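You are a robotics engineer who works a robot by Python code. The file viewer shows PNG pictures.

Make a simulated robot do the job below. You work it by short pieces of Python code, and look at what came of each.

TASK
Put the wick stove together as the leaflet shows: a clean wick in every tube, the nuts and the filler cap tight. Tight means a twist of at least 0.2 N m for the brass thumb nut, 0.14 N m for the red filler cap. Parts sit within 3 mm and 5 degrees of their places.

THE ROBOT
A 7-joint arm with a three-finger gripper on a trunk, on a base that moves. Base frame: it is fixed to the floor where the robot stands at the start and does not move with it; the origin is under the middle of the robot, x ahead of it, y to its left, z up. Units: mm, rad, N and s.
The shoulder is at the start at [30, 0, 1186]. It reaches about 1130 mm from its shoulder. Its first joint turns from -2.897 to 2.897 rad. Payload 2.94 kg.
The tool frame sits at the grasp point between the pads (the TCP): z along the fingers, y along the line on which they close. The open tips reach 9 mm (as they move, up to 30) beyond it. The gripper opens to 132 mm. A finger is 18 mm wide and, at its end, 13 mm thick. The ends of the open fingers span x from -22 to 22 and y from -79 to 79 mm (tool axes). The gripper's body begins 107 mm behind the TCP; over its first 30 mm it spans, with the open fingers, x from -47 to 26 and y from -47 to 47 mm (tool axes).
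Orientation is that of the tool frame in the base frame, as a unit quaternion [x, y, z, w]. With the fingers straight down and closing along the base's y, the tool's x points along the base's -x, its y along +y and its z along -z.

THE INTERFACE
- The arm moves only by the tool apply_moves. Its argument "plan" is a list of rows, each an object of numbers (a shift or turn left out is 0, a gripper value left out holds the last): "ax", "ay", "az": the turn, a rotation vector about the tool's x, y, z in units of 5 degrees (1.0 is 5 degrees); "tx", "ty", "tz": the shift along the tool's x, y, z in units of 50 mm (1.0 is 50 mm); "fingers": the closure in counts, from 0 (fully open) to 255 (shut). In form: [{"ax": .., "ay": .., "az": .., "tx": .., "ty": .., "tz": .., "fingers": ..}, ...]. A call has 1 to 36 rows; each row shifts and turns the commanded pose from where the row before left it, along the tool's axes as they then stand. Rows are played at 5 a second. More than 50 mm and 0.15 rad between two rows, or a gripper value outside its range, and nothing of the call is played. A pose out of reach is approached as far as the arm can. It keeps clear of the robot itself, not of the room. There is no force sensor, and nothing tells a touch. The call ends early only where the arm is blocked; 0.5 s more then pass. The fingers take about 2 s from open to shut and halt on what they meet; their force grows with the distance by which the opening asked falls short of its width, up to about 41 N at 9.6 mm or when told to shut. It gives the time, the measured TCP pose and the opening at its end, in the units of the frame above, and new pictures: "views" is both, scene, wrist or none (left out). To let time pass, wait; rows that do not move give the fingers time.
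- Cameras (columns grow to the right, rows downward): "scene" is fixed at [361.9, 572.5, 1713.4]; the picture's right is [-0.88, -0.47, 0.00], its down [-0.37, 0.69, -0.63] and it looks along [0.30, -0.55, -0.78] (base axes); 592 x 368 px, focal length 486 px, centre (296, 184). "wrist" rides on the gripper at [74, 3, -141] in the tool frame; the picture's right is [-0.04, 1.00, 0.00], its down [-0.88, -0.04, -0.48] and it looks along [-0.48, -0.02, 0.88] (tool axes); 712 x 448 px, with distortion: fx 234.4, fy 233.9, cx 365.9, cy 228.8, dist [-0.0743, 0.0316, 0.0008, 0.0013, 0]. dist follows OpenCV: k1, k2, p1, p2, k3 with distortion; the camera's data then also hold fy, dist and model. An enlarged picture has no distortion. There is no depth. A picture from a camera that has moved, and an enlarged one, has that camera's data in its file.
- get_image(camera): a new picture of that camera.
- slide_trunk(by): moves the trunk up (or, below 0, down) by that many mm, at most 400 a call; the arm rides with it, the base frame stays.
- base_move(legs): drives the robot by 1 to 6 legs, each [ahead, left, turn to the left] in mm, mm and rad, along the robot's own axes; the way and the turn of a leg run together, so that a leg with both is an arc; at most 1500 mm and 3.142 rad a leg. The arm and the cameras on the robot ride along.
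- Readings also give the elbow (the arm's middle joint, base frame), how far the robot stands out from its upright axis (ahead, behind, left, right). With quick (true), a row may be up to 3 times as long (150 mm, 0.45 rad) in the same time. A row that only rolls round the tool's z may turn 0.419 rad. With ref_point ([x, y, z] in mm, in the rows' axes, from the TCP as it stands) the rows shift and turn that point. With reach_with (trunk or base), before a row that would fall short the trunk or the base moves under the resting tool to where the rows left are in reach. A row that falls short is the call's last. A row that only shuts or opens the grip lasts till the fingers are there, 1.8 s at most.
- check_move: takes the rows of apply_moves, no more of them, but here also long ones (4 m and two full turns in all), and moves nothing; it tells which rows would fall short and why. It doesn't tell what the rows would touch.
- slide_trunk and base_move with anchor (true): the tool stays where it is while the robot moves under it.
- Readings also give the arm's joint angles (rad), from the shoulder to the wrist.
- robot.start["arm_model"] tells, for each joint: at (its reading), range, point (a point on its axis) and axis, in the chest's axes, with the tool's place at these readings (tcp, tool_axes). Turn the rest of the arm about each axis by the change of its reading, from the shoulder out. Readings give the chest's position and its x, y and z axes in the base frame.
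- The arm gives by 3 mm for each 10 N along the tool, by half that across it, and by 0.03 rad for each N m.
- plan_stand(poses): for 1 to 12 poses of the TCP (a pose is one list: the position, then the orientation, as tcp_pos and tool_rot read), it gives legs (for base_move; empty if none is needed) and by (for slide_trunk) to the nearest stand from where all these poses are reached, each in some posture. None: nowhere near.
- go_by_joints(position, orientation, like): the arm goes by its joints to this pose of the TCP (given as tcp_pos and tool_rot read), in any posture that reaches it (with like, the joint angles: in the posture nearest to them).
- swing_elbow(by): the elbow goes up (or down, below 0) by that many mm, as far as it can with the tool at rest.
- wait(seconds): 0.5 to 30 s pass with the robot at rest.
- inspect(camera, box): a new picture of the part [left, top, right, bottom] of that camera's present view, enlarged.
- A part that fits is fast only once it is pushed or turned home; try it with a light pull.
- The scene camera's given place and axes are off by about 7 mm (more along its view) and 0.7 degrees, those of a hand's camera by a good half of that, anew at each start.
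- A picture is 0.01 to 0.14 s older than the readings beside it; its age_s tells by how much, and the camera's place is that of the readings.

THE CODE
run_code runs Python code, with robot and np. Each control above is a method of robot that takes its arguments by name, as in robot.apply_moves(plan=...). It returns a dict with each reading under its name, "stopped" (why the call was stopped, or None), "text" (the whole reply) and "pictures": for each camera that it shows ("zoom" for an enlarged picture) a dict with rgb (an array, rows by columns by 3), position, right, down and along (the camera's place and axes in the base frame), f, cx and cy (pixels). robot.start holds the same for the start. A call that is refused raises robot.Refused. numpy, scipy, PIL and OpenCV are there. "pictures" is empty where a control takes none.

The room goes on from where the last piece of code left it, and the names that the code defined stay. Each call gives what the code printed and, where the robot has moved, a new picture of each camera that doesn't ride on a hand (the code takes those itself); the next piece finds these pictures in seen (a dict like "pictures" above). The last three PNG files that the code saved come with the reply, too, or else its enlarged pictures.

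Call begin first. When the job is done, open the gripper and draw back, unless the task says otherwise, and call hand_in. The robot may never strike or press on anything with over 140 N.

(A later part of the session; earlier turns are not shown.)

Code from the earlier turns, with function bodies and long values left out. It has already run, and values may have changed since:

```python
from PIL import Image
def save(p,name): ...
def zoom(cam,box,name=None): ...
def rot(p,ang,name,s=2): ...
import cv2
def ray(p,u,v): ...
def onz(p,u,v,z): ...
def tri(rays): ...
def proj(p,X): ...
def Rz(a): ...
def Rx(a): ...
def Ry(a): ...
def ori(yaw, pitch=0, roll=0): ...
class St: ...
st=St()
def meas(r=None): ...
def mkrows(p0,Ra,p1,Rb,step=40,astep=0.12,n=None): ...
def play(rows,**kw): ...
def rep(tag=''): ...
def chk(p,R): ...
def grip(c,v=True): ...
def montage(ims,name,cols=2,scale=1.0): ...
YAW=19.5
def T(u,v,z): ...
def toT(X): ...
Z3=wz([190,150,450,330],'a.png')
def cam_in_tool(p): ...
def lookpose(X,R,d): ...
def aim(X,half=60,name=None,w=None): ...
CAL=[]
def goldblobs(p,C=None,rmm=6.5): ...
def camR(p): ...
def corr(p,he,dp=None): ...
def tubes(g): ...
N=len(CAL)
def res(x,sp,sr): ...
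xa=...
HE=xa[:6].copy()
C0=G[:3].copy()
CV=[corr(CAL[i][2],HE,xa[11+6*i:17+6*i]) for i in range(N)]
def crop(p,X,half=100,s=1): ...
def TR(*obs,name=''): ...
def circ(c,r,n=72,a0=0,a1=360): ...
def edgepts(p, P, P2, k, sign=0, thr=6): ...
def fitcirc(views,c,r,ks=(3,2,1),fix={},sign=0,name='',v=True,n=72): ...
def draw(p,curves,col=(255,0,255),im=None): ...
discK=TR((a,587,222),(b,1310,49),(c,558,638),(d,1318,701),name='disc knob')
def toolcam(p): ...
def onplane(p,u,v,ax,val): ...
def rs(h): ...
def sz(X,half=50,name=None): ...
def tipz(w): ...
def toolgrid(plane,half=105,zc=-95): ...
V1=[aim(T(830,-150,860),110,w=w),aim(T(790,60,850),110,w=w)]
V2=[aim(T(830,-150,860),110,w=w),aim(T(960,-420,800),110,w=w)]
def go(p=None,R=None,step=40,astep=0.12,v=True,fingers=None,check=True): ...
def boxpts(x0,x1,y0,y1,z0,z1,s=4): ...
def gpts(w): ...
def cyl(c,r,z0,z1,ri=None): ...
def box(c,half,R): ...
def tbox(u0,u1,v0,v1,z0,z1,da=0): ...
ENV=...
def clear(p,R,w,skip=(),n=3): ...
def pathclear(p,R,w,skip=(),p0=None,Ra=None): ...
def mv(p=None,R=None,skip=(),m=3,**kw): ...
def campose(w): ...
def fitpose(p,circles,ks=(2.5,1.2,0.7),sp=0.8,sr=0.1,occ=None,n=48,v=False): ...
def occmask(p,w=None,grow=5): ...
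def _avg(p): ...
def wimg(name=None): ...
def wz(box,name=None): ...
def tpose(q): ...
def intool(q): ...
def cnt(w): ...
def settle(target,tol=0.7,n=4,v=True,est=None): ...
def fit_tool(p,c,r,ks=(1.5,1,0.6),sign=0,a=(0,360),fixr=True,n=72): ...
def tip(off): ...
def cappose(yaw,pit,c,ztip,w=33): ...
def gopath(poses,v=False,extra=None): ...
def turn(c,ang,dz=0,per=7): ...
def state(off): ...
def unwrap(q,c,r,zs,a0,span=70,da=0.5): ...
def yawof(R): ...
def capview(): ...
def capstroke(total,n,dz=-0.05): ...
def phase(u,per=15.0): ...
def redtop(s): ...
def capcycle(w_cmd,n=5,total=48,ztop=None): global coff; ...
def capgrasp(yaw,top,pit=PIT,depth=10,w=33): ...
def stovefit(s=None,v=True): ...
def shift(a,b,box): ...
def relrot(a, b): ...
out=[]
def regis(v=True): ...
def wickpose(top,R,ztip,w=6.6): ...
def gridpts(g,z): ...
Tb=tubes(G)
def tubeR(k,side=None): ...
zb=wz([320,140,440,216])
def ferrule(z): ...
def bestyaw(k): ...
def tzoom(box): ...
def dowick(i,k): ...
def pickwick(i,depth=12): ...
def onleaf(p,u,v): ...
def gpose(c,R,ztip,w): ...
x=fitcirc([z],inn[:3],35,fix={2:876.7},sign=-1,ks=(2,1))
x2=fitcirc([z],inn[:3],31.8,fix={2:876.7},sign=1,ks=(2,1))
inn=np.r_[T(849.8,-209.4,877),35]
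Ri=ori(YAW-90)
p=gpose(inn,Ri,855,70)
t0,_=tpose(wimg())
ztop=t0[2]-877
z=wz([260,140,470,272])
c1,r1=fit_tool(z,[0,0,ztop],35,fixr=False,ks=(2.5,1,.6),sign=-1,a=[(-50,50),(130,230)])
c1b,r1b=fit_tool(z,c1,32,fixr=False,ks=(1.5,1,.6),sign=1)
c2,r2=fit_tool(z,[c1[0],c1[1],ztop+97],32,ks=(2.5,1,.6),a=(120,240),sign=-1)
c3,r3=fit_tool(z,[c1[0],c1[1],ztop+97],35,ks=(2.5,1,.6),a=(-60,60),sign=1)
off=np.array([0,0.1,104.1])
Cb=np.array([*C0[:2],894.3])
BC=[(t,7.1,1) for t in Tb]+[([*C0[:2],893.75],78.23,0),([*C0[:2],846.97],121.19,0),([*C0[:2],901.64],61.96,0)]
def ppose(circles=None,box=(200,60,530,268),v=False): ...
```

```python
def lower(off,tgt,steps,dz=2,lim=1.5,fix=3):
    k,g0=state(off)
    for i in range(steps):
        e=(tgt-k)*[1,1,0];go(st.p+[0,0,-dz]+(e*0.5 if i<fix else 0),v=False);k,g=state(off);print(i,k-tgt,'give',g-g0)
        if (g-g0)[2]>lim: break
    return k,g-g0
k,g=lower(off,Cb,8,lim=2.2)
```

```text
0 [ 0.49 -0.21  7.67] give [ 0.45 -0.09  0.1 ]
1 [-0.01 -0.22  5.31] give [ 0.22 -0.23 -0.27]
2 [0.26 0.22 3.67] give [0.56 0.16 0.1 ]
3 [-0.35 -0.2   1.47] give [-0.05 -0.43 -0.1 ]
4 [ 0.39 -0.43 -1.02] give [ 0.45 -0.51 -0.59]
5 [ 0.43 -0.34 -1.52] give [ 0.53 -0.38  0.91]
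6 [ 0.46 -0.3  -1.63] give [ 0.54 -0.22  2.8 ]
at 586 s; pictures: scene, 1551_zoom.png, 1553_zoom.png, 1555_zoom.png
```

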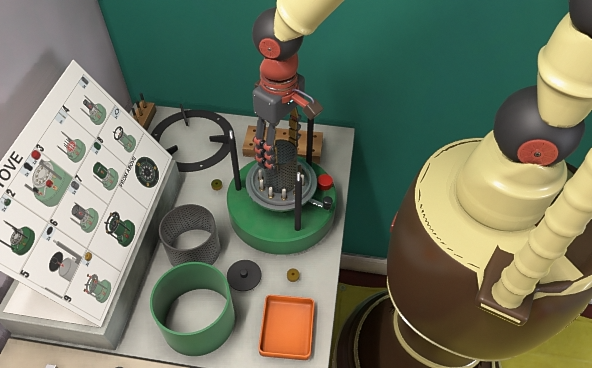

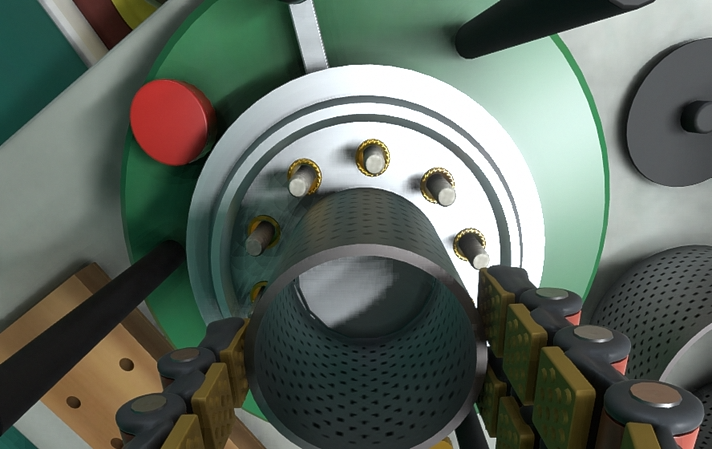

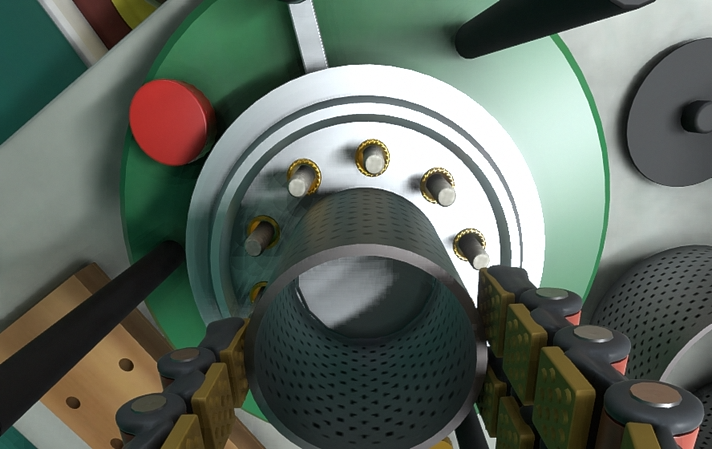

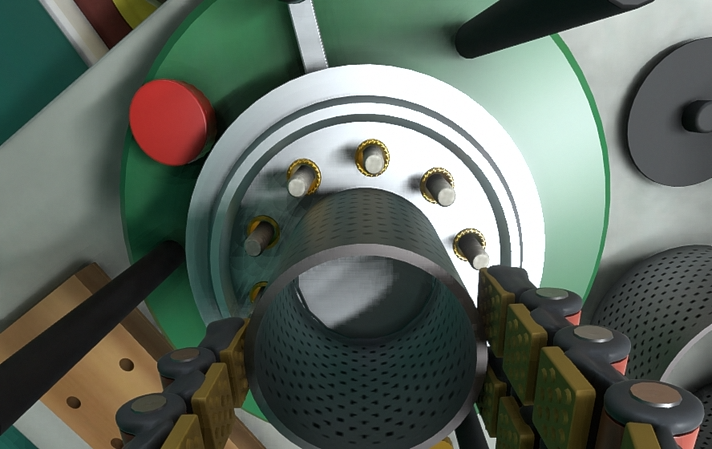

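```python
go(st.p+[0,0,2.3],v=False);grip(cnt(84));go(st.p+[0,0,60],step=20,v=False);st.held=[([0,0],36,60,165)]
z=tzoom([260,90,470,222]);innC=fitcirc([z],[*C0[:2],990],35,fix={3:35},sign=0,ks=(1.5,1),name='inner top');im=draw(z,[circ(innC,35)]);print(toT(C0))
ENV['inner']=cyl(C0,35.5,894,991,31.5);st.held=[]
mv([*st.p[:2],1090],v=False);grip(cnt(45));mv([*discK[:2],1090],ori(YAW),v=False);mv(T(700,-47,870))
zd=aim(discK,70);mv(T(711,-35,870),ori(YAW-75),v=False);zd2=aim(discK,70)
dk=fitcirc([zd,zd2],discK,6.5,ks=(1.5,1),name='knob top');dd=fitcirc([zd,zd2]+CV,[*discK[:2],786],36,ks=(3,1.5,1),name='disc top')
montage([im,sz(discK,48),draw(zd,[circ(dk,dk[3]),circ(dd,dd[3])]),draw(zd2,[circ(dk,dk[3]),circ(dd,dd[3])])],'a.png')
```

```text
grip 92 w 84.2
inner top [ 659.89 -233.51  989.44] r 35.0 med 0.03 82
[ 659.77 -233.47  895.41]
grip 168 w 44.7
 t 593.3 p [676.8 191.7 870.8] err [1.26 2.34 0.8 ] rot err [-0.13  0.09 -0.05] w 44.7 q [-0.6   0.24  0.74  1.71  0.    0.45  0.26]
Traceback (most recent call last):
  File "code60", line 5, in <module>
    zd=aim(discK,70);mv(T(711,-35,870),ori(YAW-75),v=False);zd2=aim(discK,70)
                     ~~^^^^^^^^^^^^^^^^^^^^^^^^^^^^^^^^^^^^
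  File "code23", line 47, in mv
    if c[0]<m: raise RuntimeError('clearance %s'%(c,))
               ^^^^^^^^^^^^^^^^^^^^^^^^^^^^^^^^^^^^^^^
RuntimeError: clearance (-2.3, 'shield')
at 593 s; pictures: scene, 1561_zoom.png, 1562_zoom.png, 1571_zoom.png
```

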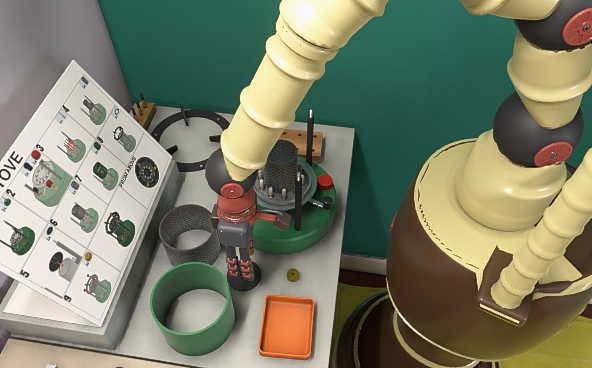

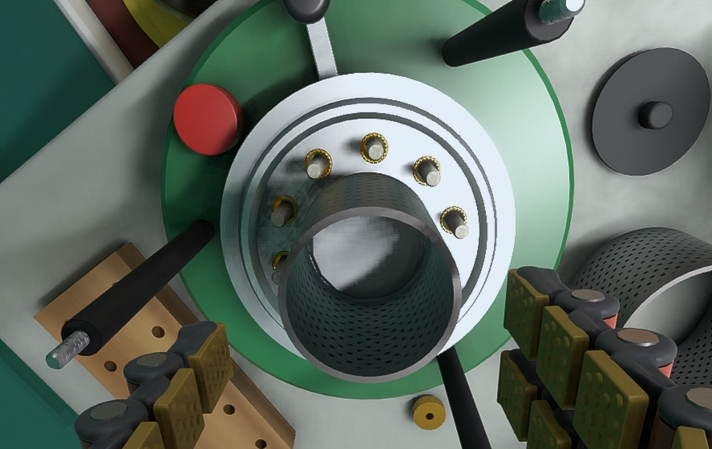

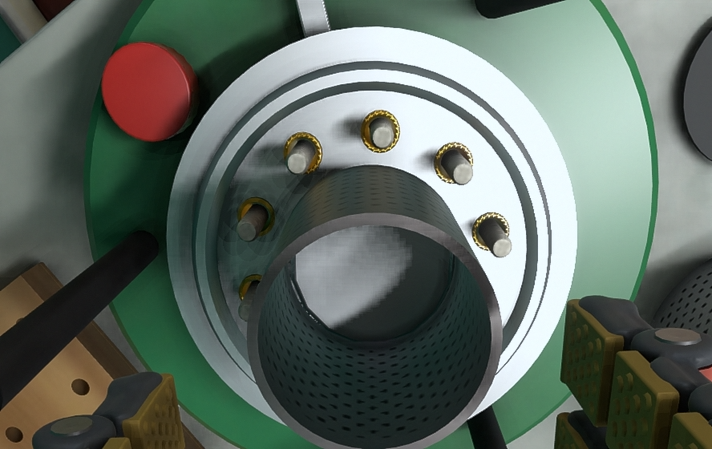

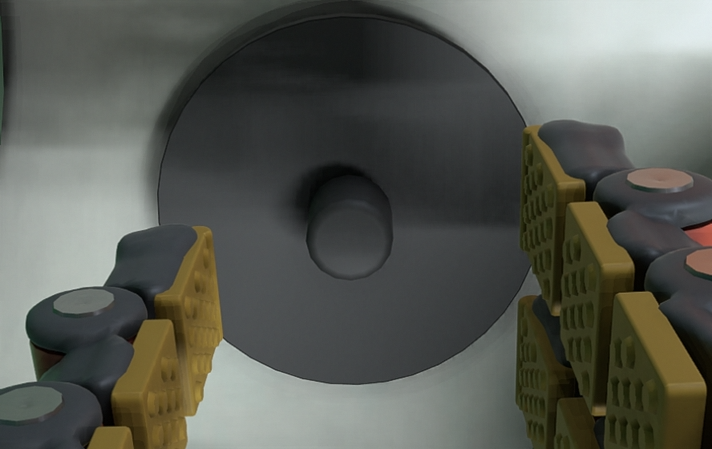

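```python
dd=fitcirc([zd,zd,zd]+CV+V1,[*discK[:2],786],37,ks=(3,1.5,1),name='disc top',sign=1)
dk=fitcirc([zd]+V1+CV,[*dd[:2],800],7.5,ks=(1.5,1),name='knob top',fix={0:dd[0],1:dd[1]})
s=sz(discK,48)
mod=[circ(dd,dd[3]),circ(dk,dk[3]),circ(dd,8)]
montage([draw(zd,mod),draw(V1[1],mod)[:224,:356].repeat(2,0).repeat(2,1)],'a.png')
```

```text
disc top [709.93 -48.44 789.81] r 37.38 med 0.31 747
knob top [709.92 -48.44 800.63] r 8.07 med 0.4 536
at 593 s; pictures: a.png
```

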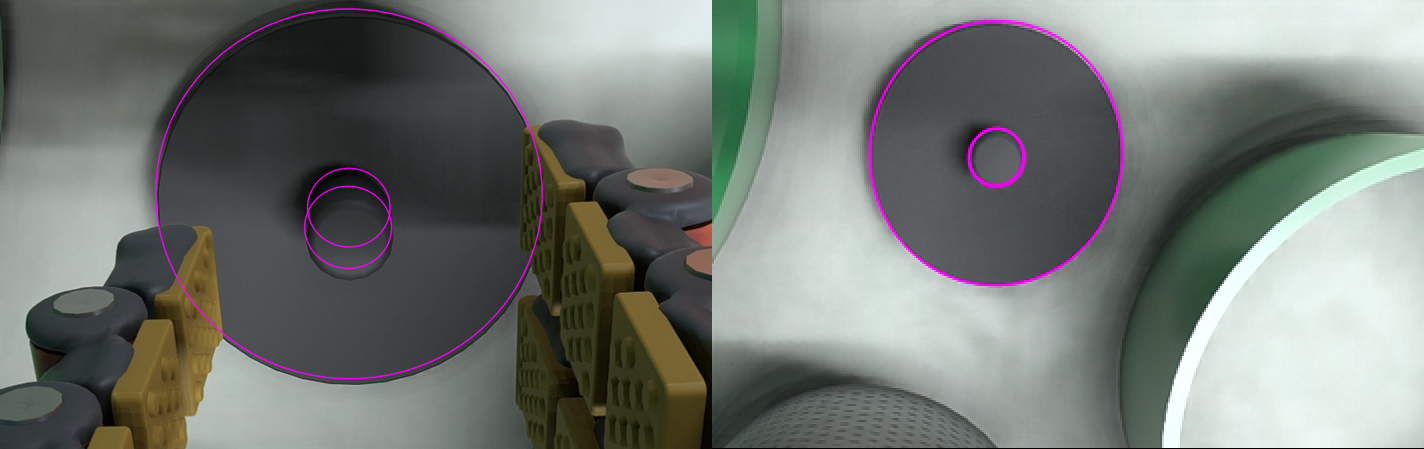

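```python
d2=fitcirc([zd],dd[:3],37.4,fix={2:790},ks=(2,1),sign=1,name='disc');dc=(dd[:3]+d2[:3])/2
ENV['disc']=cyl(dc,38,780,790);ENV['discknob']=cyl(dc,8,790,806);Rd=ori(YAW)
grip(cnt(30));p=gpose(dc,Rd,792.5,16);mv(p+[0,0,20]);settle(p+[0,0,20],n=2);mv(st.p-[0,0,20],m=.5,step=10,v=False);settle(p,n=3,tol=.9)
z0=aim(dc,75);grip(cnt(13));grip(cnt(9));z1=aim(dc,75);t0,_=tpose(z1);del ENV['disc'],ENV['discknob']
mv(st.p+[0,0,15],step=8,v=False);mv(T(700,-48,900),step=25,v=False);mv([*st.p[:2],1090],v=False)
z=wz([280,150,460,263]);dz_=t0[2]-790;c1,r1=fit_tool(z,[0,0,dz_],37.4,fixr=False,ks=(2.5,1,.6),sign=1,a=[(-55,55),(150,210),(280,310)]);print(c1,r1)
montage([z0,draw(intool(z),[circ(c1,r1)])],'a.png')
```

```text
disc [711.19 -48.15 790.  ] r 37.43 med 0.02 81
grip 197 w 29.8
 t 594.7 p [685.6 192.7 839.9] err [-0.32  1.03 -0.84] rot err [-0.15  0.21 -0.05] w 29.8 q [-0.59  0.31  0.76  1.66  0.    0.41  0.25]
settled 1 err [ 0.48  0.39 -0.38]
settled 2 err [ 1.05 -0.87  0.28]
grip 230 w 15.1
grip 238 w 14.5
[-0.48  3.26 30.35] 37.51101942347733
at 602 s; pictures: scene, a.png
```

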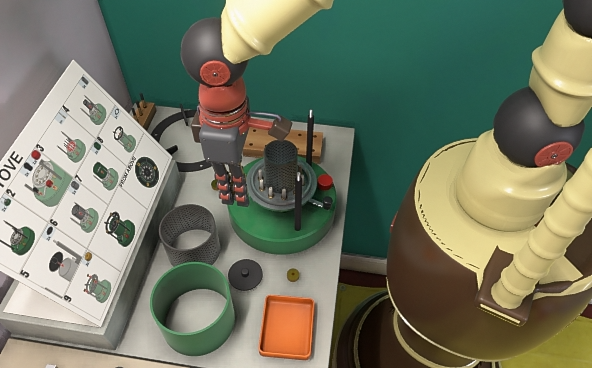

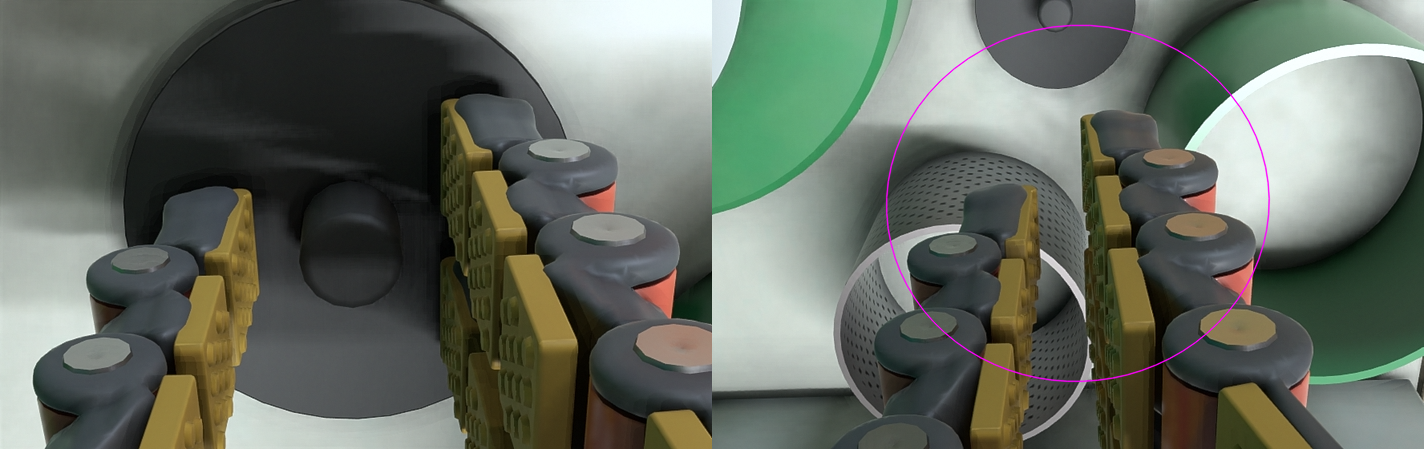

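```python
print(st.last['gripper_width'],toT(t0),tipz(15))
grip(cnt(70));mv(T(560,-48,1000),v=False);mv(T(600,-48,880),ori(YAW,25),v=False);za=aim(dc,60)
mv(T(620,-48,1000),ori(YAW,0),v=False);mv(T(715,-48,920),ori(YAW,-12),v=False);zb=aim(dc,60)
d3=fitcirc([za,zb],dc,37.4,ks=(3,1.5,1),sign=1,name='disc')
montage([z1,za,zb],'a.png',cols=3,scale=0.75)
```

```text
8.5 [709.88 -48.94 820.35] 28.111150600220427
grip 119 w 69.8
Traceback (most recent call last):
  File "code63", line 3, in <module>
    mv(T(620,-48,1000),ori(YAW,0),v=False);mv(T(715,-48,920),ori(YAW,-12),v=False);zb=aim(dc,60)
                                           ~~^^^^^^^^^^^^^^^^^^^^^^^^^^^^^^^^^^^^^
  File "code23", line 47, in mv
    if c[0]<m: raise RuntimeError('clearance %s'%(c,))
               ^^^^^^^^^^^^^^^^^^^^^^^^^^^^^^^^^^^^^^^
RuntimeError: clearance (2.7, 'shield')
at 610 s; pictures: scene, 1607_zoom.png
```

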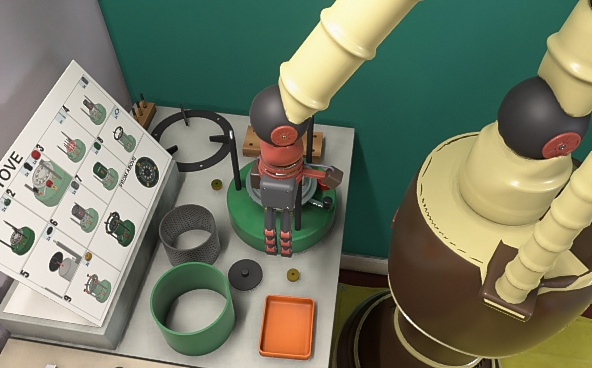

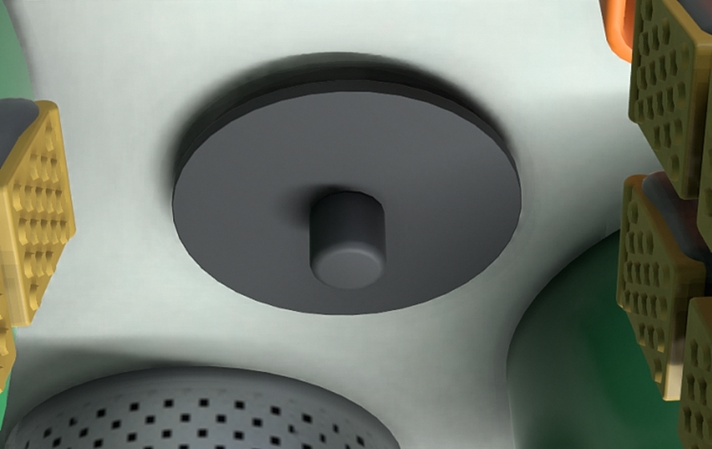

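```python
mv(T(700,-55,935),ori(YAW,-15),v=False);zb=aim(dc,60)
d3=fitcirc([za,zb],dc,37.4,ks=(4,2,1),sign=0,name='disc')
print(toT(onz(za,347,268,805)),[toT(onz(za,347,268,z_))[0] for z_ in (800,803,806,809)])
mod=[circ(d3,d3[3]),circ(d3,8),circ(d3[:3]+[0,0,15],8)]
montage([z1,draw(za,mod),draw(zb,mod)],'a.png',cols=3,scale=0.75)
```

```text
disc [707.36 -50.36 789.72] r 37.2 med 0.13 142
[706.16 -50.58 805.  ] [np.float64(712.6992677522652), np.float64(708.7732477442553), np.float64(704.8472277362456), np.float64(700.9212077282358)]
at 611 s; pictures: scene, a.png
```

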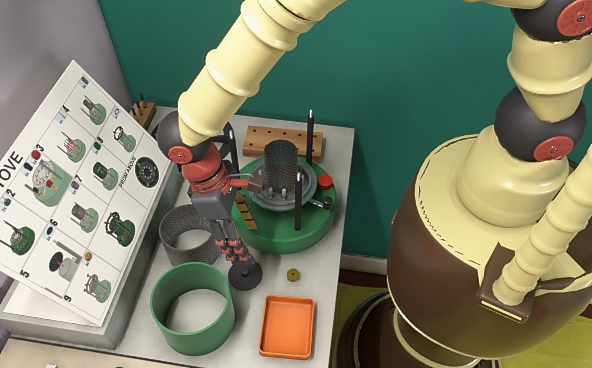

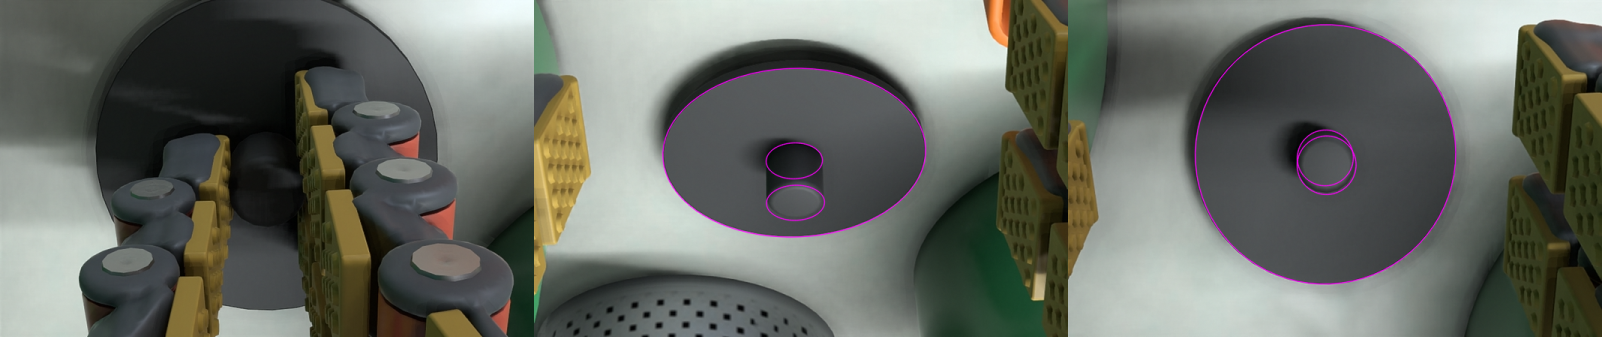

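```python
dc=d3[:3].copy();ENV['disc']=cyl(dc,38,780,790);ENV['discknob']=cyl(dc,8,790,805)
grip(cnt(30));p=gpose(dc,Rd,791,16);mv(p+[0,0,80],Rd,v=False);mv(p+[0,0,20],v=False);settle(p+[0,0,20],n=2);mv(st.p-[0,0,20],m=-1,step=10,v=False);settle(p,n=4,tol=.8)
grip(cnt(13));grip(255);st.last=robot.wait(seconds=0.5);z1=wz([280,150,460,263]);t0,_=tpose(z1);print(t0-p)
def dfit(z): return fit_tool(z,[0,0,t0[2]-789.7],37.3,fixr=False,ks=(2.5,1,.6),sign=1,a=[(-55,55),(150,210),(280,310)])
print(dfit(z1));Z=[z1]
for i in range(3):
    go(st.p+[0,0,3],v=False);z=wz([280,150,460,263]);Z.append(z);print(dfit(z),st.last['gripper_width'],tpose(z)[0]-t0)
st.last=robot.wait(seconds=1);z=wz([280,150,460,263]);print(dfit(z),st.last['gripper_width'])
montage([Z[0],Z[-1],z],'a.png',cols=3,scale=0.75)
```

```text
grip 197 w 30.1
settled 0 err [-0.01 -0.01  0.23]
settled 2 err [ 0.1  -0.17  0.11]
grip 230 w 14.7
grip 255 w 14.5
[ 0.11  0.26 -0.21]
(array([-0.43,  0.69, 29.33]), np.float64(37.45185198848592))
(array([-0.45,  0.68, 29.33]), np.float64(37.45035389348297)) 14.5 [-0.79  0.59  3.41]
(array([-0.43,  0.72, 29.33]), np.float64(37.455857378084886)) 14.5 [-0.53 -0.31  7.1 ]
(array([-0.43,  0.72, 29.33]), np.float64(37.46059493239179)) 14.5 [ 0.07 -0.12  9.48]
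(array([-0.43,  0.7 , 29.33]), np.float64(37.45507685244371)) 14.5
at 621 s; pictures: scene, a.png
```

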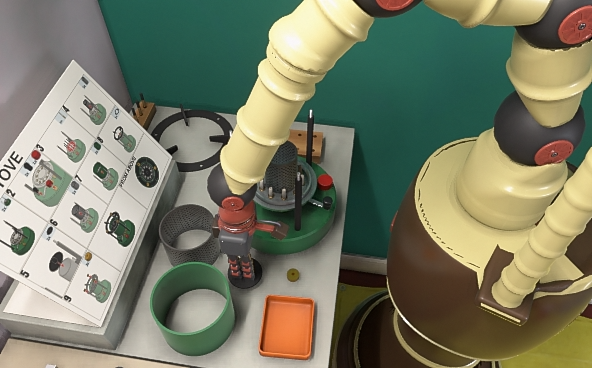

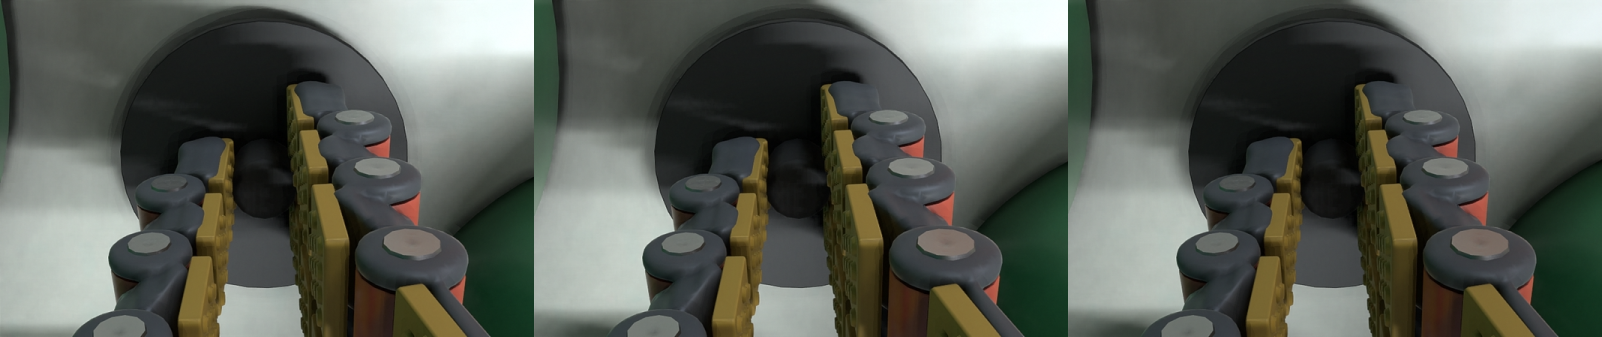

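```python
del ENV['disc'],ENV['discknob']
def held(): 
    z=wz([280,150,460,263]);c,r=dfit(z);print(round(st.p[2]),c,round(r,2),st.last['gripper_width']);assert st.last['gripper_width']>13.5 and abs(c[0]+0.43)<1 and abs(r-37.45)<0.6;return z
for dz in (10,15,30,60,110):
    mv(st.p+[0,0,dz],step=10,v=False);z=held()
mv([*st.p[:2],1050],step=10,v=False)
off=np.array([-0.43,0.7,29.33]);st.held=[(off,38,29,39)];Ct=np.array([*C0[:2],992.5])
mv(Ct+[0,0,28]-Rd@off,step=10);z=held();st.held=[(off,38,29,39),([0,0],36,55,160)]
settle(Ct+[0,0,12],est=lambda:tip(off),n=4,tol=.6) if abs(tip(off)[2]-Ct[2]-12)<7 else (go(st.p-[0,0,16],step=6,v=False),settle(Ct+[0,0,12],est=lambda:tip(off),n=4,tol=.6))
montage([st.q,sz(Ct,48)],'a.png',scale=.8)
```

```text
837 [-0.43  0.74 29.33] 37.46 14.5
852 [-0.42  0.72 29.33] 37.47 14.5
882 [-0.28  0.86 29.33] 37.61 14.5
942 [-0.28  0.83 29.33] 37.59 14.5
1052 [ 0.28  0.63 29.33] 37.1 14.5
 t 633.2 p [ 699.4   -2.  1053.8] err [-0.29 -1.35  3.97] rot err [-0.13  0.09 -0.05] w 14.5 q [-0.19 -0.17  0.68  1.86 -0.    0.78 -0.15]
1050 [-0.36  0.76 29.33] 37.5 14.5
settled 3 err [ 0.4  -0.09 -0.87]
at 635 s; pictures: scene, a.png
```

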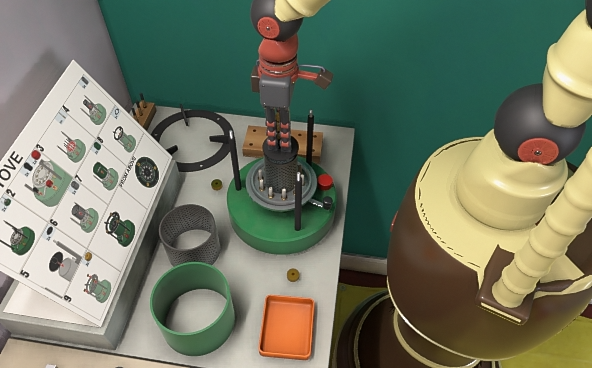

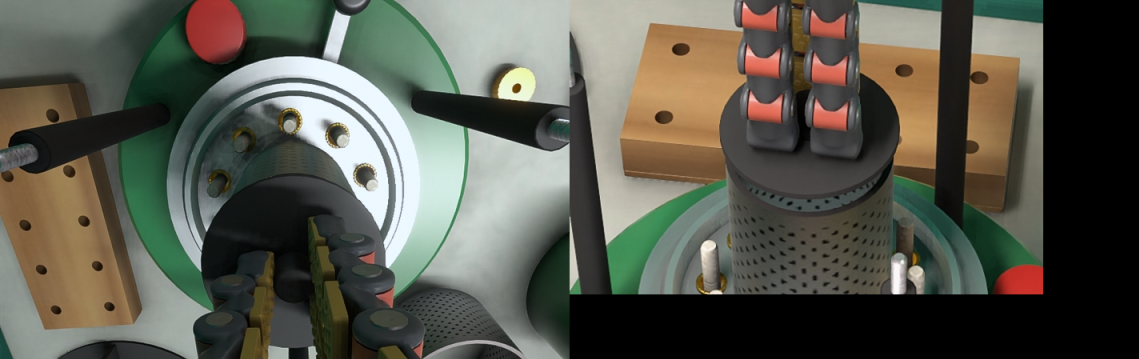

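```python
k,g=lower(off,Ct,9,lim=2.2,fix=4)
s1=sz(Ct,48)
assert abs(k[2]-Ct[2])<2.5
go(st.p+[0,0,2.2],v=False);grip(cnt(30));go(st.p+[0,0,25],step=10,v=False);grip(cnt(90));go(st.p+[0,0,25],step=15,v=False);st.held=[([0,0],38,70,190)]
z=tzoom([270,120,460,240]);x=fitcirc([z],Ct,37.3,fix={3:37.35},ks=(1.5,1),name='disc');s2=sz(Ct,48)
montage([s1,draw(s2,[circ(Ct,37.35)]),draw(z,[circ(Ct,37.35)])],'a.png',cols=3,scale=.75)
```

```text
0 [-0.    0.82  9.93] give [-0.19  0.87  0.79]
1 [0.31 0.35 8.22] give [0.17 0.81 1.07]
2 [-0.15 -0.32  5.81] give [-0.16  0.27  0.67]
3 [ 0.41 -0.53  4.27] give [ 0.31 -0.06  1.12]
4 [ 0.62 -0.08  1.22] give [0.52 0.39 0.07]
5 [-0.18 -0.12 -0.28] give [-0.28  0.35  0.58]
6 [ 0.12  0.22 -1.82] give [0.05 0.67 1.03]
7 [ 0.21  0.27 -1.86] give [0.15 0.69 2.99]
grip 197 w 30.5
grip 81 w 90.3
disc [ 660.38 -232.62  990.79] r 37.35 med 0.07 100
at 645 s; pictures: scene, a.png
```

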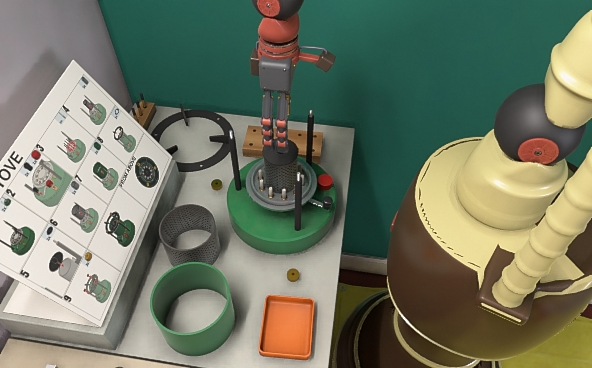

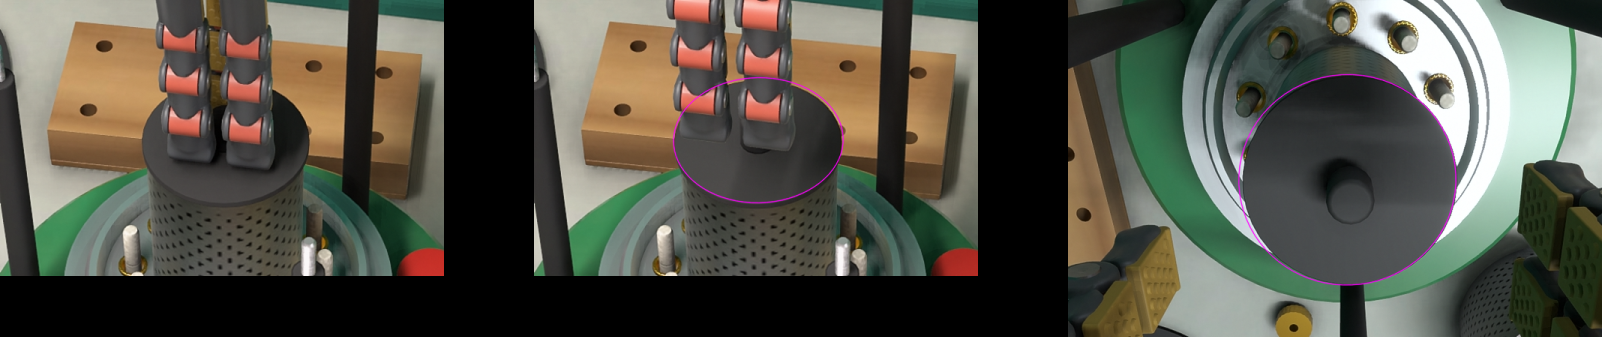

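```python
st.held=[];ENV['disc']=cyl(C0,38.5,985,991);ENV['discknob']=cyl(C0,9,991,1006.5)
mv([*st.p[:2],1100],v=False);grip(0);mv(T(760,-20,1060),ori(YAW,-10),v=False)
za=aim(T(780,60,890),120);mv(T(770,70,1020),ori(YAW,-15),v=False);zb=aim(T(780,60,890),120);mv(T(800,-70,1020),ori(YAW,-10),v=False);zo=aim(out[:3],100)
sh=fitcirc([za,zb,V1[1],V1[0],corr(Z3,HE)],T(779,60,897),72.5,ks=(3,1.5,1),sign=0,name='shield');sho=fitcirc([za,zb,V1[1]],sh[:3],sh[3]+2,ks=(2.5,1.5,1),sign=-1,name='shield o');shi=fitcirc([za,zb,V1[1]],sh[:3],sh[3]-2,ks=(2.5,1.5,1),sign=1,name='shield i')
o2=fitcirc([zo,V1[0],V2[0]],out[:3],58.1,ks=(1.5,1),sign=-1,name='outer')
montage([draw(zb,[circ(sho,sho[3]),circ(shi,shi[3]),circ([*shi[:2],780],shi[3])]),draw(zo,[circ(o2,o2[3])])],'a.png')
for a in range(-90,91,15):
    R=ori(YAW+a);print(a,clear(gpose(out,R,850,116),R,131,skip=('outer',),n=2),clear(gpose(C0,R,966,116),R,131,n=1))
```

```text
grip 0 w 131.8
Traceback (most recent call last):
  File "code68", line 3, in <module>
    za=aim(T(780,60,890),120);mv(T(770,70,1020),ori(YAW,-15),v=False);zb=aim(T(780,60,890),120);mv(T(800,-70,1020),ori(YAW,-10),v=False);zo=aim(out[:3],100)
                                                                                                                                            ~~~^^^^^^^^^^^^^
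  File "code9", line 9, in aim
    w=w or wimg();u,v=proj(w,X);h=half*448/712
                      ~~~~^^^^^
  File "code3", line 22, in proj
    X=np.atleast_2d(np.array(X,float))-np.array(p['position'])
      ~~~~~~~~~~~~~~~~~~~~~~~~~~~~~~~~^~~~~~~~~~~~~~~~~~~~~~~~
ValueError: operands could not be broadcast together with shapes (1,0) (3,)
at 651 s; pictures: scene, 1707_zoom.png, 1711_zoom.png
```

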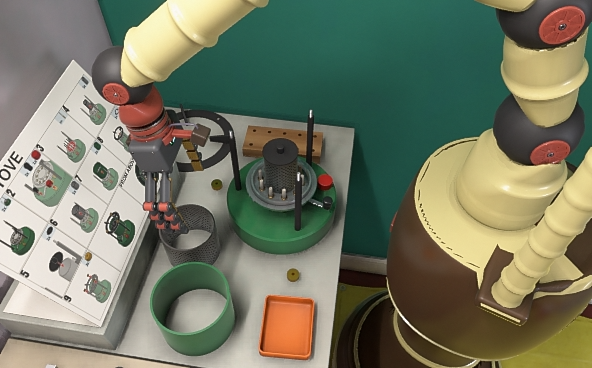

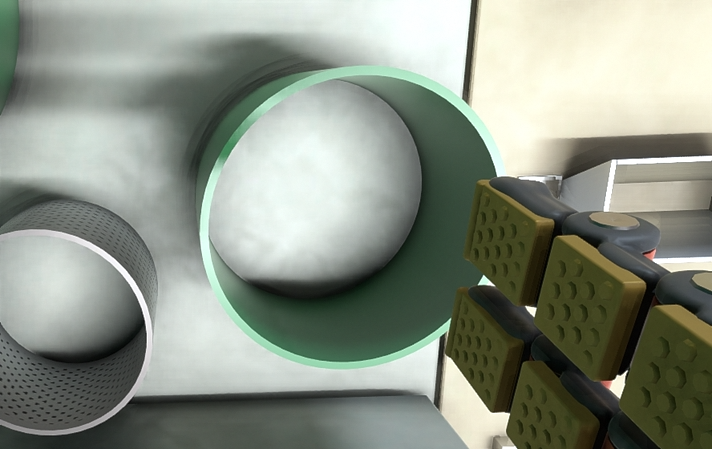

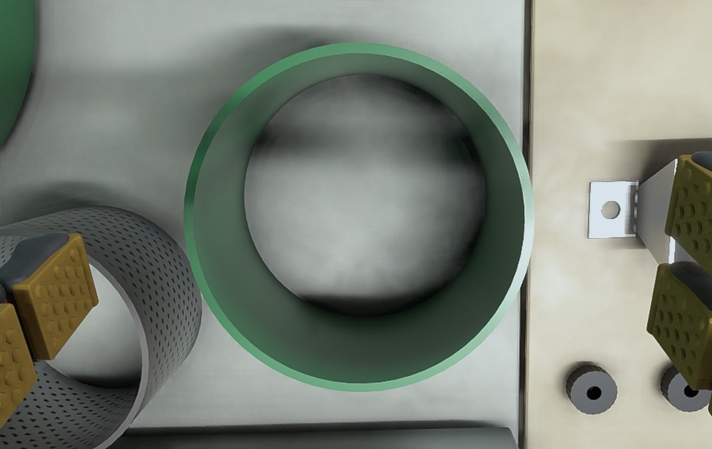

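```python
OUT=np.r_[T(835.3,-95.5,876.5),58.1];zo=aim(OUT[:3],100)
sh=fitcirc([za,zb,V1[1],V1[0],corr(Z3,HE)],T(779,60,897),72.5,ks=(3,1.5,1),sign=0,name='shield')
o2=fitcirc([zo,V1[0],V2[0]],OUT[:3],58.1,ks=(1.5,1),sign=-1,name='outer')
def circ3(P):
    P=np.array(P);s=np.linalg.lstsq(np.c_[2*P[:,:2],np.ones(len(P))],(P[:,:2]**2).sum(1),rcond=None)[0];return np.r_[s[:2],P[0,2],np.sqrt(s[2]+s[:2]@s[:2])]
b=circ3([onz(zb,u,v,780) for u,v in[(244,195),(365,73),(486,195),(365,315)]]);print('bottom inner',toT(b[:3]),b[3])
for z_ in(880,885,890,895,900):
    t_=circ3([onz(zb,u,v,z_) for u,v in[(194,217),(360,53),(525,217),(360,383)]]);to=circ3([onz(zb,u,v,z_) for u,v in[(184,217),(360,42),(534,217),(360,392)]]);print(toT(t_[:3]),t_[3],to[3])
montage([draw(zb,[circ(sh,sh[3])]),draw(zo,[circ(o2,o2[3])])],'a.png',scale=.7)
for a in range(-90,91,15):
    R=ori(YAW+a);print(a,clear(gpose(OUT,R,850,116),R,131,skip=('outer',),n=2),clear(gpose(C0,R,966,116),R,131,n=1))
```

```text
shield [779.84  60.64 892.48] r 72.53 med 0.13 255
outer [835.01 -95.66 877.72] r 58.05 med 0.13 163
bottom inner [779.89  60.93 780.  ] 69.46306010428239
[781.69  60.49 880.  ] 71.53158824349654 75.73833020818542
[780.97  60.67 885.  ] 70.29866307051961 74.43289723563161
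[780.24  60.85 890.  ] 69.06573789754731 73.12746426306698
[779.52  61.03 895.  ] 67.83281272457471 71.82203129051202
[778.79  61.21 900.  ] 66.5998875516088 70.51659831795156
-90 [(-1.8, 'leafbase'), (5.6, 'leaf')] [(6.4, 'rod0')]
-75 [(-4.5, 'leafbase'), (3.3, 'leaf')] [(3.0, 'rod0')]
-60 [(-2.5, 'leafbase'), (5.0, 'leaf')] [(18.5, 'rod0')]
-45 [(5.3, 'leafbase'), (12.1, 'leaf')] [(10.6, 'rod2')]
-30 [(18.0, 'leafbase'), (24.3, 'leaf')] [(6.4, 'rod2')]
-15 [(13.1, 'shield'), (34.6, 'leafbase')] [(10.6, 'rod2')]
0 [(3.4, 'shield'), (52.4, 'tank')] [(18.5, 'rod1')]
15 [(5.5, 'shield'), (47.2, 'leafbase')] [(3.0, 'rod1')]
30 [(3.7, 'shield'), (29.2, 'leafbase')] [(6.4, 'rod1')]
45 [(5.5, 'shield'), (14.5, 'leafbase')] [(3.0, 'rod1')]
60 [(4.0, 'leafbase'), (12.9, 'leaf')] [(18.5, 'rod1')]
75 [(-1.6, 'leafbase'), (6.8, 'leaf')] [(10.6, 'rod0')]
90 [(-1.8, 'leafbase'), (6.0, 'leaf')] [(6.4, 'rod0')]
at 651 s; pictures: a.png
```

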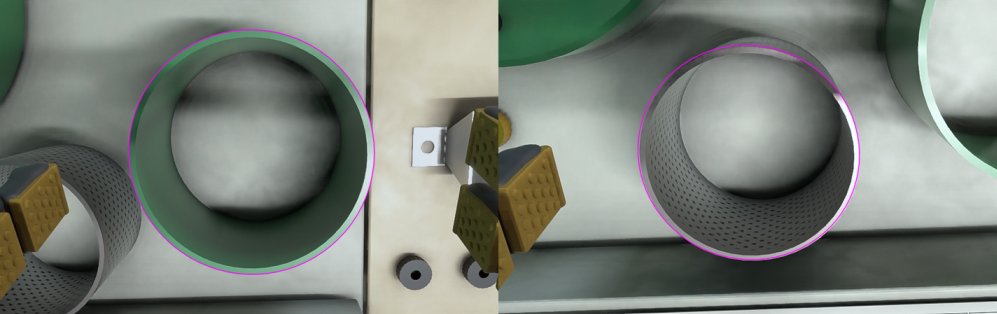

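```python
SH=np.r_[T(779.9,60.9,891),73];ENV['shield']=cyl(SH,73.2,780,891,69);OUT=np.r_[T(835.2,-95.6,876.5),58.1]
Ro=ori(YAW-20);p=gpose(OUT,Ro,851,116);mv(p+[0,0,60],Ro,v=False);mv(p+[0,0,30],v=False);settle(p+[0,0,30],n=2);mv(st.p-[0,0,30],step=15,m=2,v=False);settle(p,n=3,tol=.9)
grip(cnt(113));grip(255);st.last=robot.wait(seconds=0.5);z0=wz([220,110,510,292]);t0,_=tpose(z0);del ENV['outer'];zt_=t0[2]-876.5
def ofit(z):
    c1,r1=fit_tool(z,[0,0,zt_],55,fixr=False,ks=(2.5,1,.6),sign=1,a=[(-60,60),(130,230)]);c3,_=fit_tool(z,[0,0,zt_+96],55,ks=(2.5,1,.6),a=(110,250),sign=-1);return c1,round(r1,2),c3
print(ofit(z0))
for dz in(4,6,20):
    go(st.p+[0,0,dz],step=5,v=False);z=wz([220,110,510,292]);print(ofit(z),st.last['gripper_width'])
c1,r1,c3=ofit(z);Image.fromarray(draw(intool(z),[circ(c1,r1),circ(c3,55)])).save('a.png')
```

```text
settled 1 err [ 0.69 -0.73  0.21]
settled 2 err [-0.62 -1.51 -0.05]
grip 36 w 115.0
grip 255 w 115.0
(array([-0.78,  0.25, -7.78]), np.float64(55.76), array([-1.59, -0.23, 88.22]))
(array([-0.78,  0.25, -7.78]), np.float64(55.74), array([ 0.03, -1.19, 88.22])) 115.0
(array([-0.79,  0.23, -7.78]), np.float64(55.76), array([-1.87,  0.5 , 88.22])) 115.0
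(array([-0.78,  0.23, -7.78]), np.float64(55.76), array([-1.89,  0.15, 88.22])) 115.0
at 660 s; pictures: scene, a.png
```

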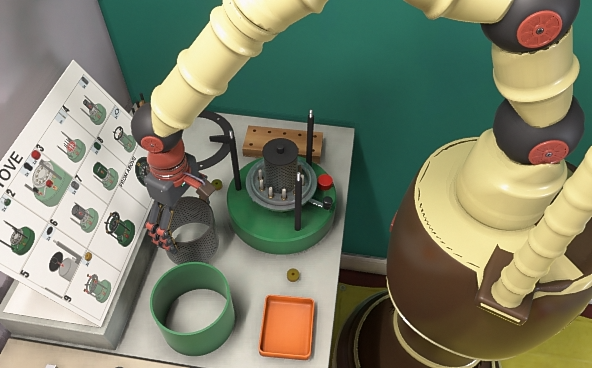

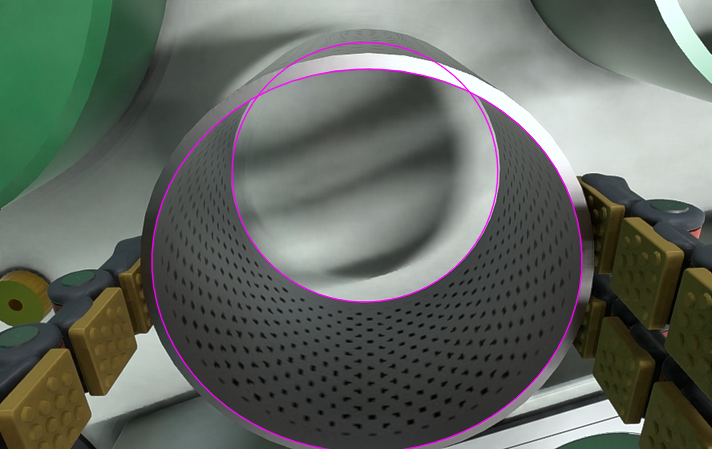

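```python
mv([*st.p[:2],1170],step=20,v=False);z=wz([220,110,510,292])
def botfit(z,zb,ri,ro):
    a_,_=fit_tool(z,[-1,0,zb],ri,ks=(2.5,1,.6),a=(100,260),sign=0);b_,_=fit_tool(z,[0,0,zb],ro,ks=(2.5,1,.6),a=(-35,35),sign=0);return a_,b_
print(ofit(z),botfit(z,88,55.3,58.1))
a_,b_=botfit(z,88,55.3,58.1);off=np.array([(a_[0]+b_[0])/2,0.2,88.0]);print(off);im=draw(intool(z),[circ(off,55.3),circ(off,58.1)])
st.held=[(off,58.5,-9,88)];st.box=(200,60,530,268)
mv([*C0[:2],1170],ori(YAW),step=25,v=False);mv([*C0[:2],1030+88],step=20,v=False);settle(Cb+[0,0,130],est=lambda:tip(off),n=2)
mv(st.p-[0,0,95],step=15,v=False);settle(Cb+[0,0,33],est=lambda:tip(off),n=3,tol=.8);mv(st.p-[0,0,21],step=7,v=False);settle(Cb+[0,0,12],est=lambda:tip(off),n=4,tol=.6)
montage([im,draw(st.q,[circ(c,r) for c,r,_ in BC[10:]]),sz(C0+[0,0,30],60)],'a.png',cols=3,scale=.75)
```

```text
(array([-0.78,  0.24, -7.78]), np.float64(55.77), array([-1.88,  0.2 , 88.22])) (array([-1.43,  0.25, 88.  ]), array([-0.44,  0.26, 88.  ]))
[-0.93  0.2  88.  ]
settled 1 err [-0.31  0.01  0.7 ]
settled 1 err [ 0.07 -0.29  0.68]
settled 1 err [-0.45 -0.05 -0.17]
at 671 s; pictures: scene, a.png
```

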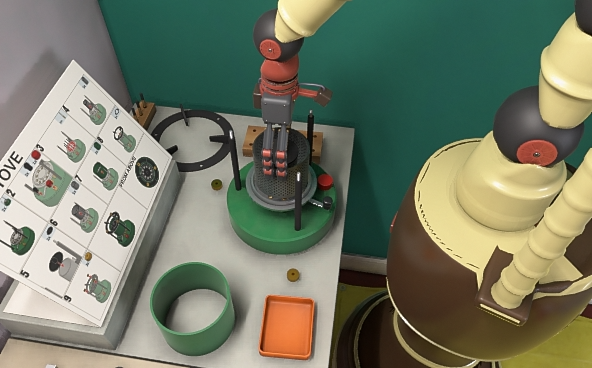

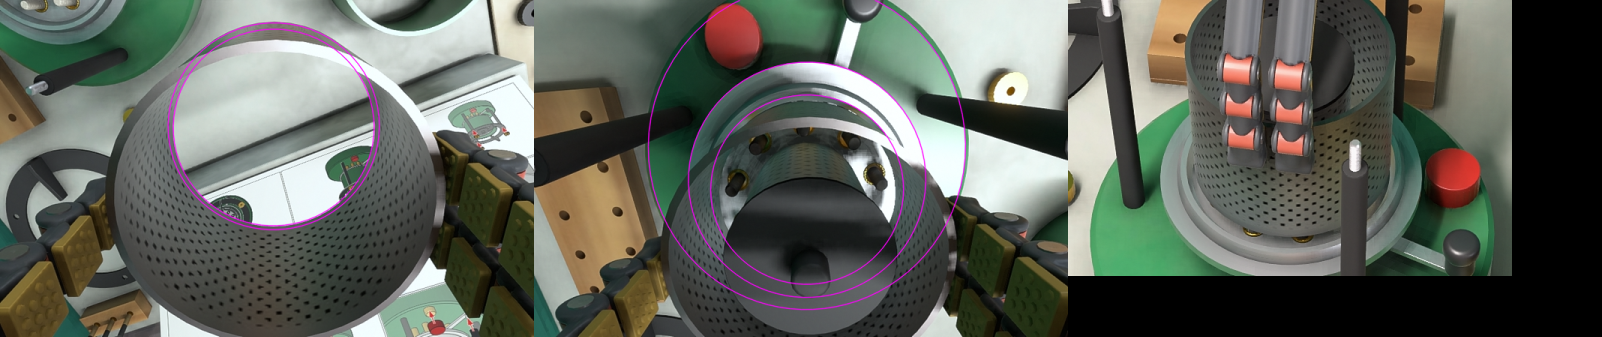

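```python
k,g=lower(off,Cb,9,lim=2.2,fix=3);s1=sz(C0+[0,0,30],60)
assert abs(k[2]-Cb[2]+1)<2.5
go(st.p+[0,0,2.2],v=False);grip(0);go(st.p+[0,0,70],step=15,v=False);st.held=[([0,0],59,60,160)]
z=tzoom([240,110,490,267]);x=fitcirc([z],[*C0[:2],989],58.1,fix={3:58.1},ks=(1.5,1),name='outer top');s2=sz(C0+[0,0,40],60)
ENV['outer']=cyl(C0,58.5,893,989.5,55)
montage([draw(s2,[circ([*C0[:2],989],58.1)]),draw(z,[circ([*C0[:2],989],58.1)])],'a.png')
```

```text
0 [-0.07 -0.99  9.95] give [ 0.42 -0.88  0.15]
1 [-0.06 -0.13  8.28] give [ 0.23 -0.61  0.48]
2 [ 0.27 -0.52  6.17] give [ 0.6  -1.19  0.37]
3 [-0.42 -0.79  4.4 ] give [-0.22 -1.38  0.6 ]
4 [-0.34 -0.61  2.35] give [ 0.03 -1.14  0.55]
5 [-0.21 -0.31  0.62] give [ 0.05 -0.85  0.82]
6 [-0.5  -0.92 -1.19] give [-0.28 -1.63  1.01]
7 [-0.11 -0.83 -2.31] give [ 0.08 -1.27  1.89]
8 [ 0.21 -0.84 -2.37] give [ 0.36 -1.34  3.82]
grip 0 w 131.9
outer top [ 658.96 -233.65  989.18] r 58.1 med 0.03 91
at 678 s; pictures: scene, a.png
```

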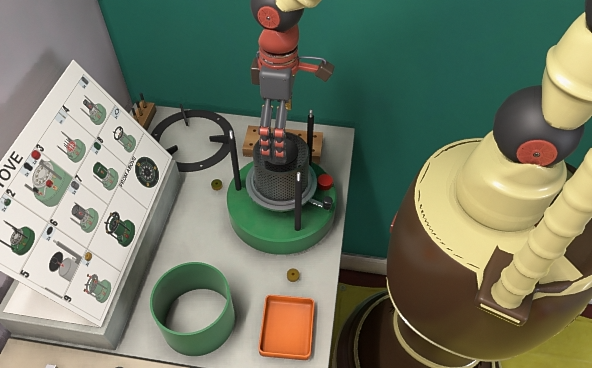

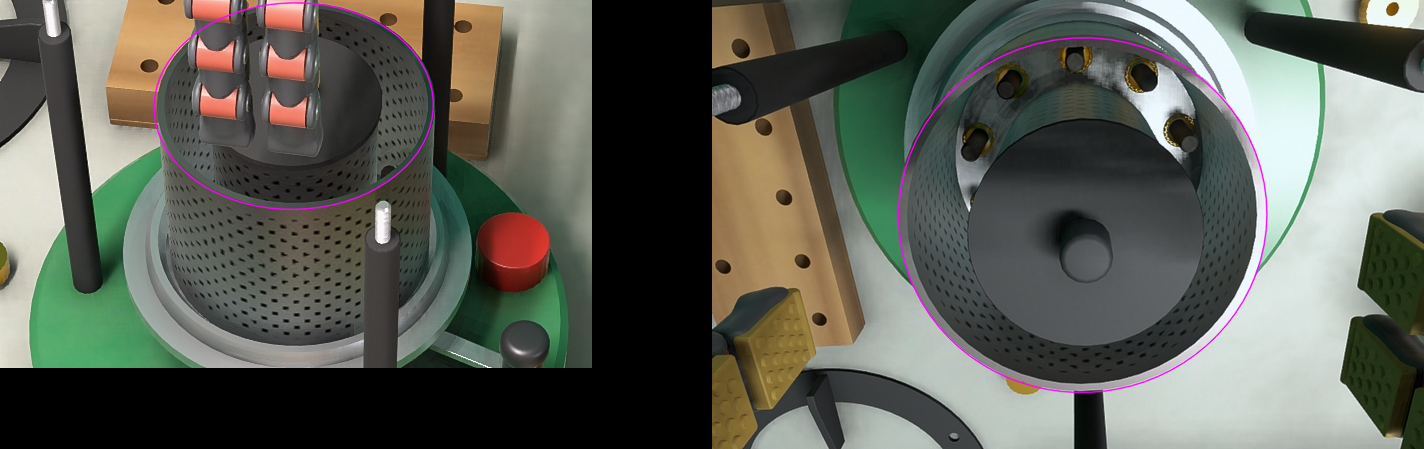

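```python
CZ=[corr(CAL[i][1],HE,xa[11+6*i:17+6*i]) for i in range(N)]
fitcirc(CZ,[*C0[:2],901.6],65,ks=(1.5,1),fix={2:901.6},name='ridge top o');fitcirc(CZ,[*C0[:2],893.8],68,ks=(1.5,1),fix={2:893.8},name='ridge base o')
st.held=[];Rs=ori(YAW)
def shpose(c,ztip): return np.array([c[0],c[1],ztip+tipz(7.6)])-Rs[:,1]*69.2
print(clear(shpose(C0,992.2),Rs,14))
mv([*st.p[:2],1100],v=False);grip(cnt(26));p=shpose(SH,879.5);mv([*p[:2],1100],Rs,v=False);mv(p+[0,0,30],v=False);settle(p+[0,0,30],n=2)
z=wz([300,110,580,286]);x=fitcirc([z,za,zb] if 0 else [z],SH[:3],69,ks=(2,1),fix={3:69},sign=1,name='shield');im=draw(z,[circ(SH,69),circ(SH,73)])
mv(st.p-[0,0,30],step=10,m=1.5,v=False);settle(p,n=4,tol=.8)
montage([im,wz([300,110,580,286])],'a.png')
```

```text
ridge top o [ 659.8  -233.53  901.98] r 65.58 med 0.07 815
ridge base o [ 659.99 -233.62  893.83] r 68.19 med 0.27 706
[(1.7, 'outer'), (10.9, 'disc'), (13.9, 'inner')]
grip 205 w 25.9
settled 1 err [ 0.52 -0.43 -1.12]
shield [779.98  60.87 890.39] r 69.0 med 0.01 63
settled 0 err [-0.3   0.68 -0.19]
at 687 s; pictures: scene, a.png
```

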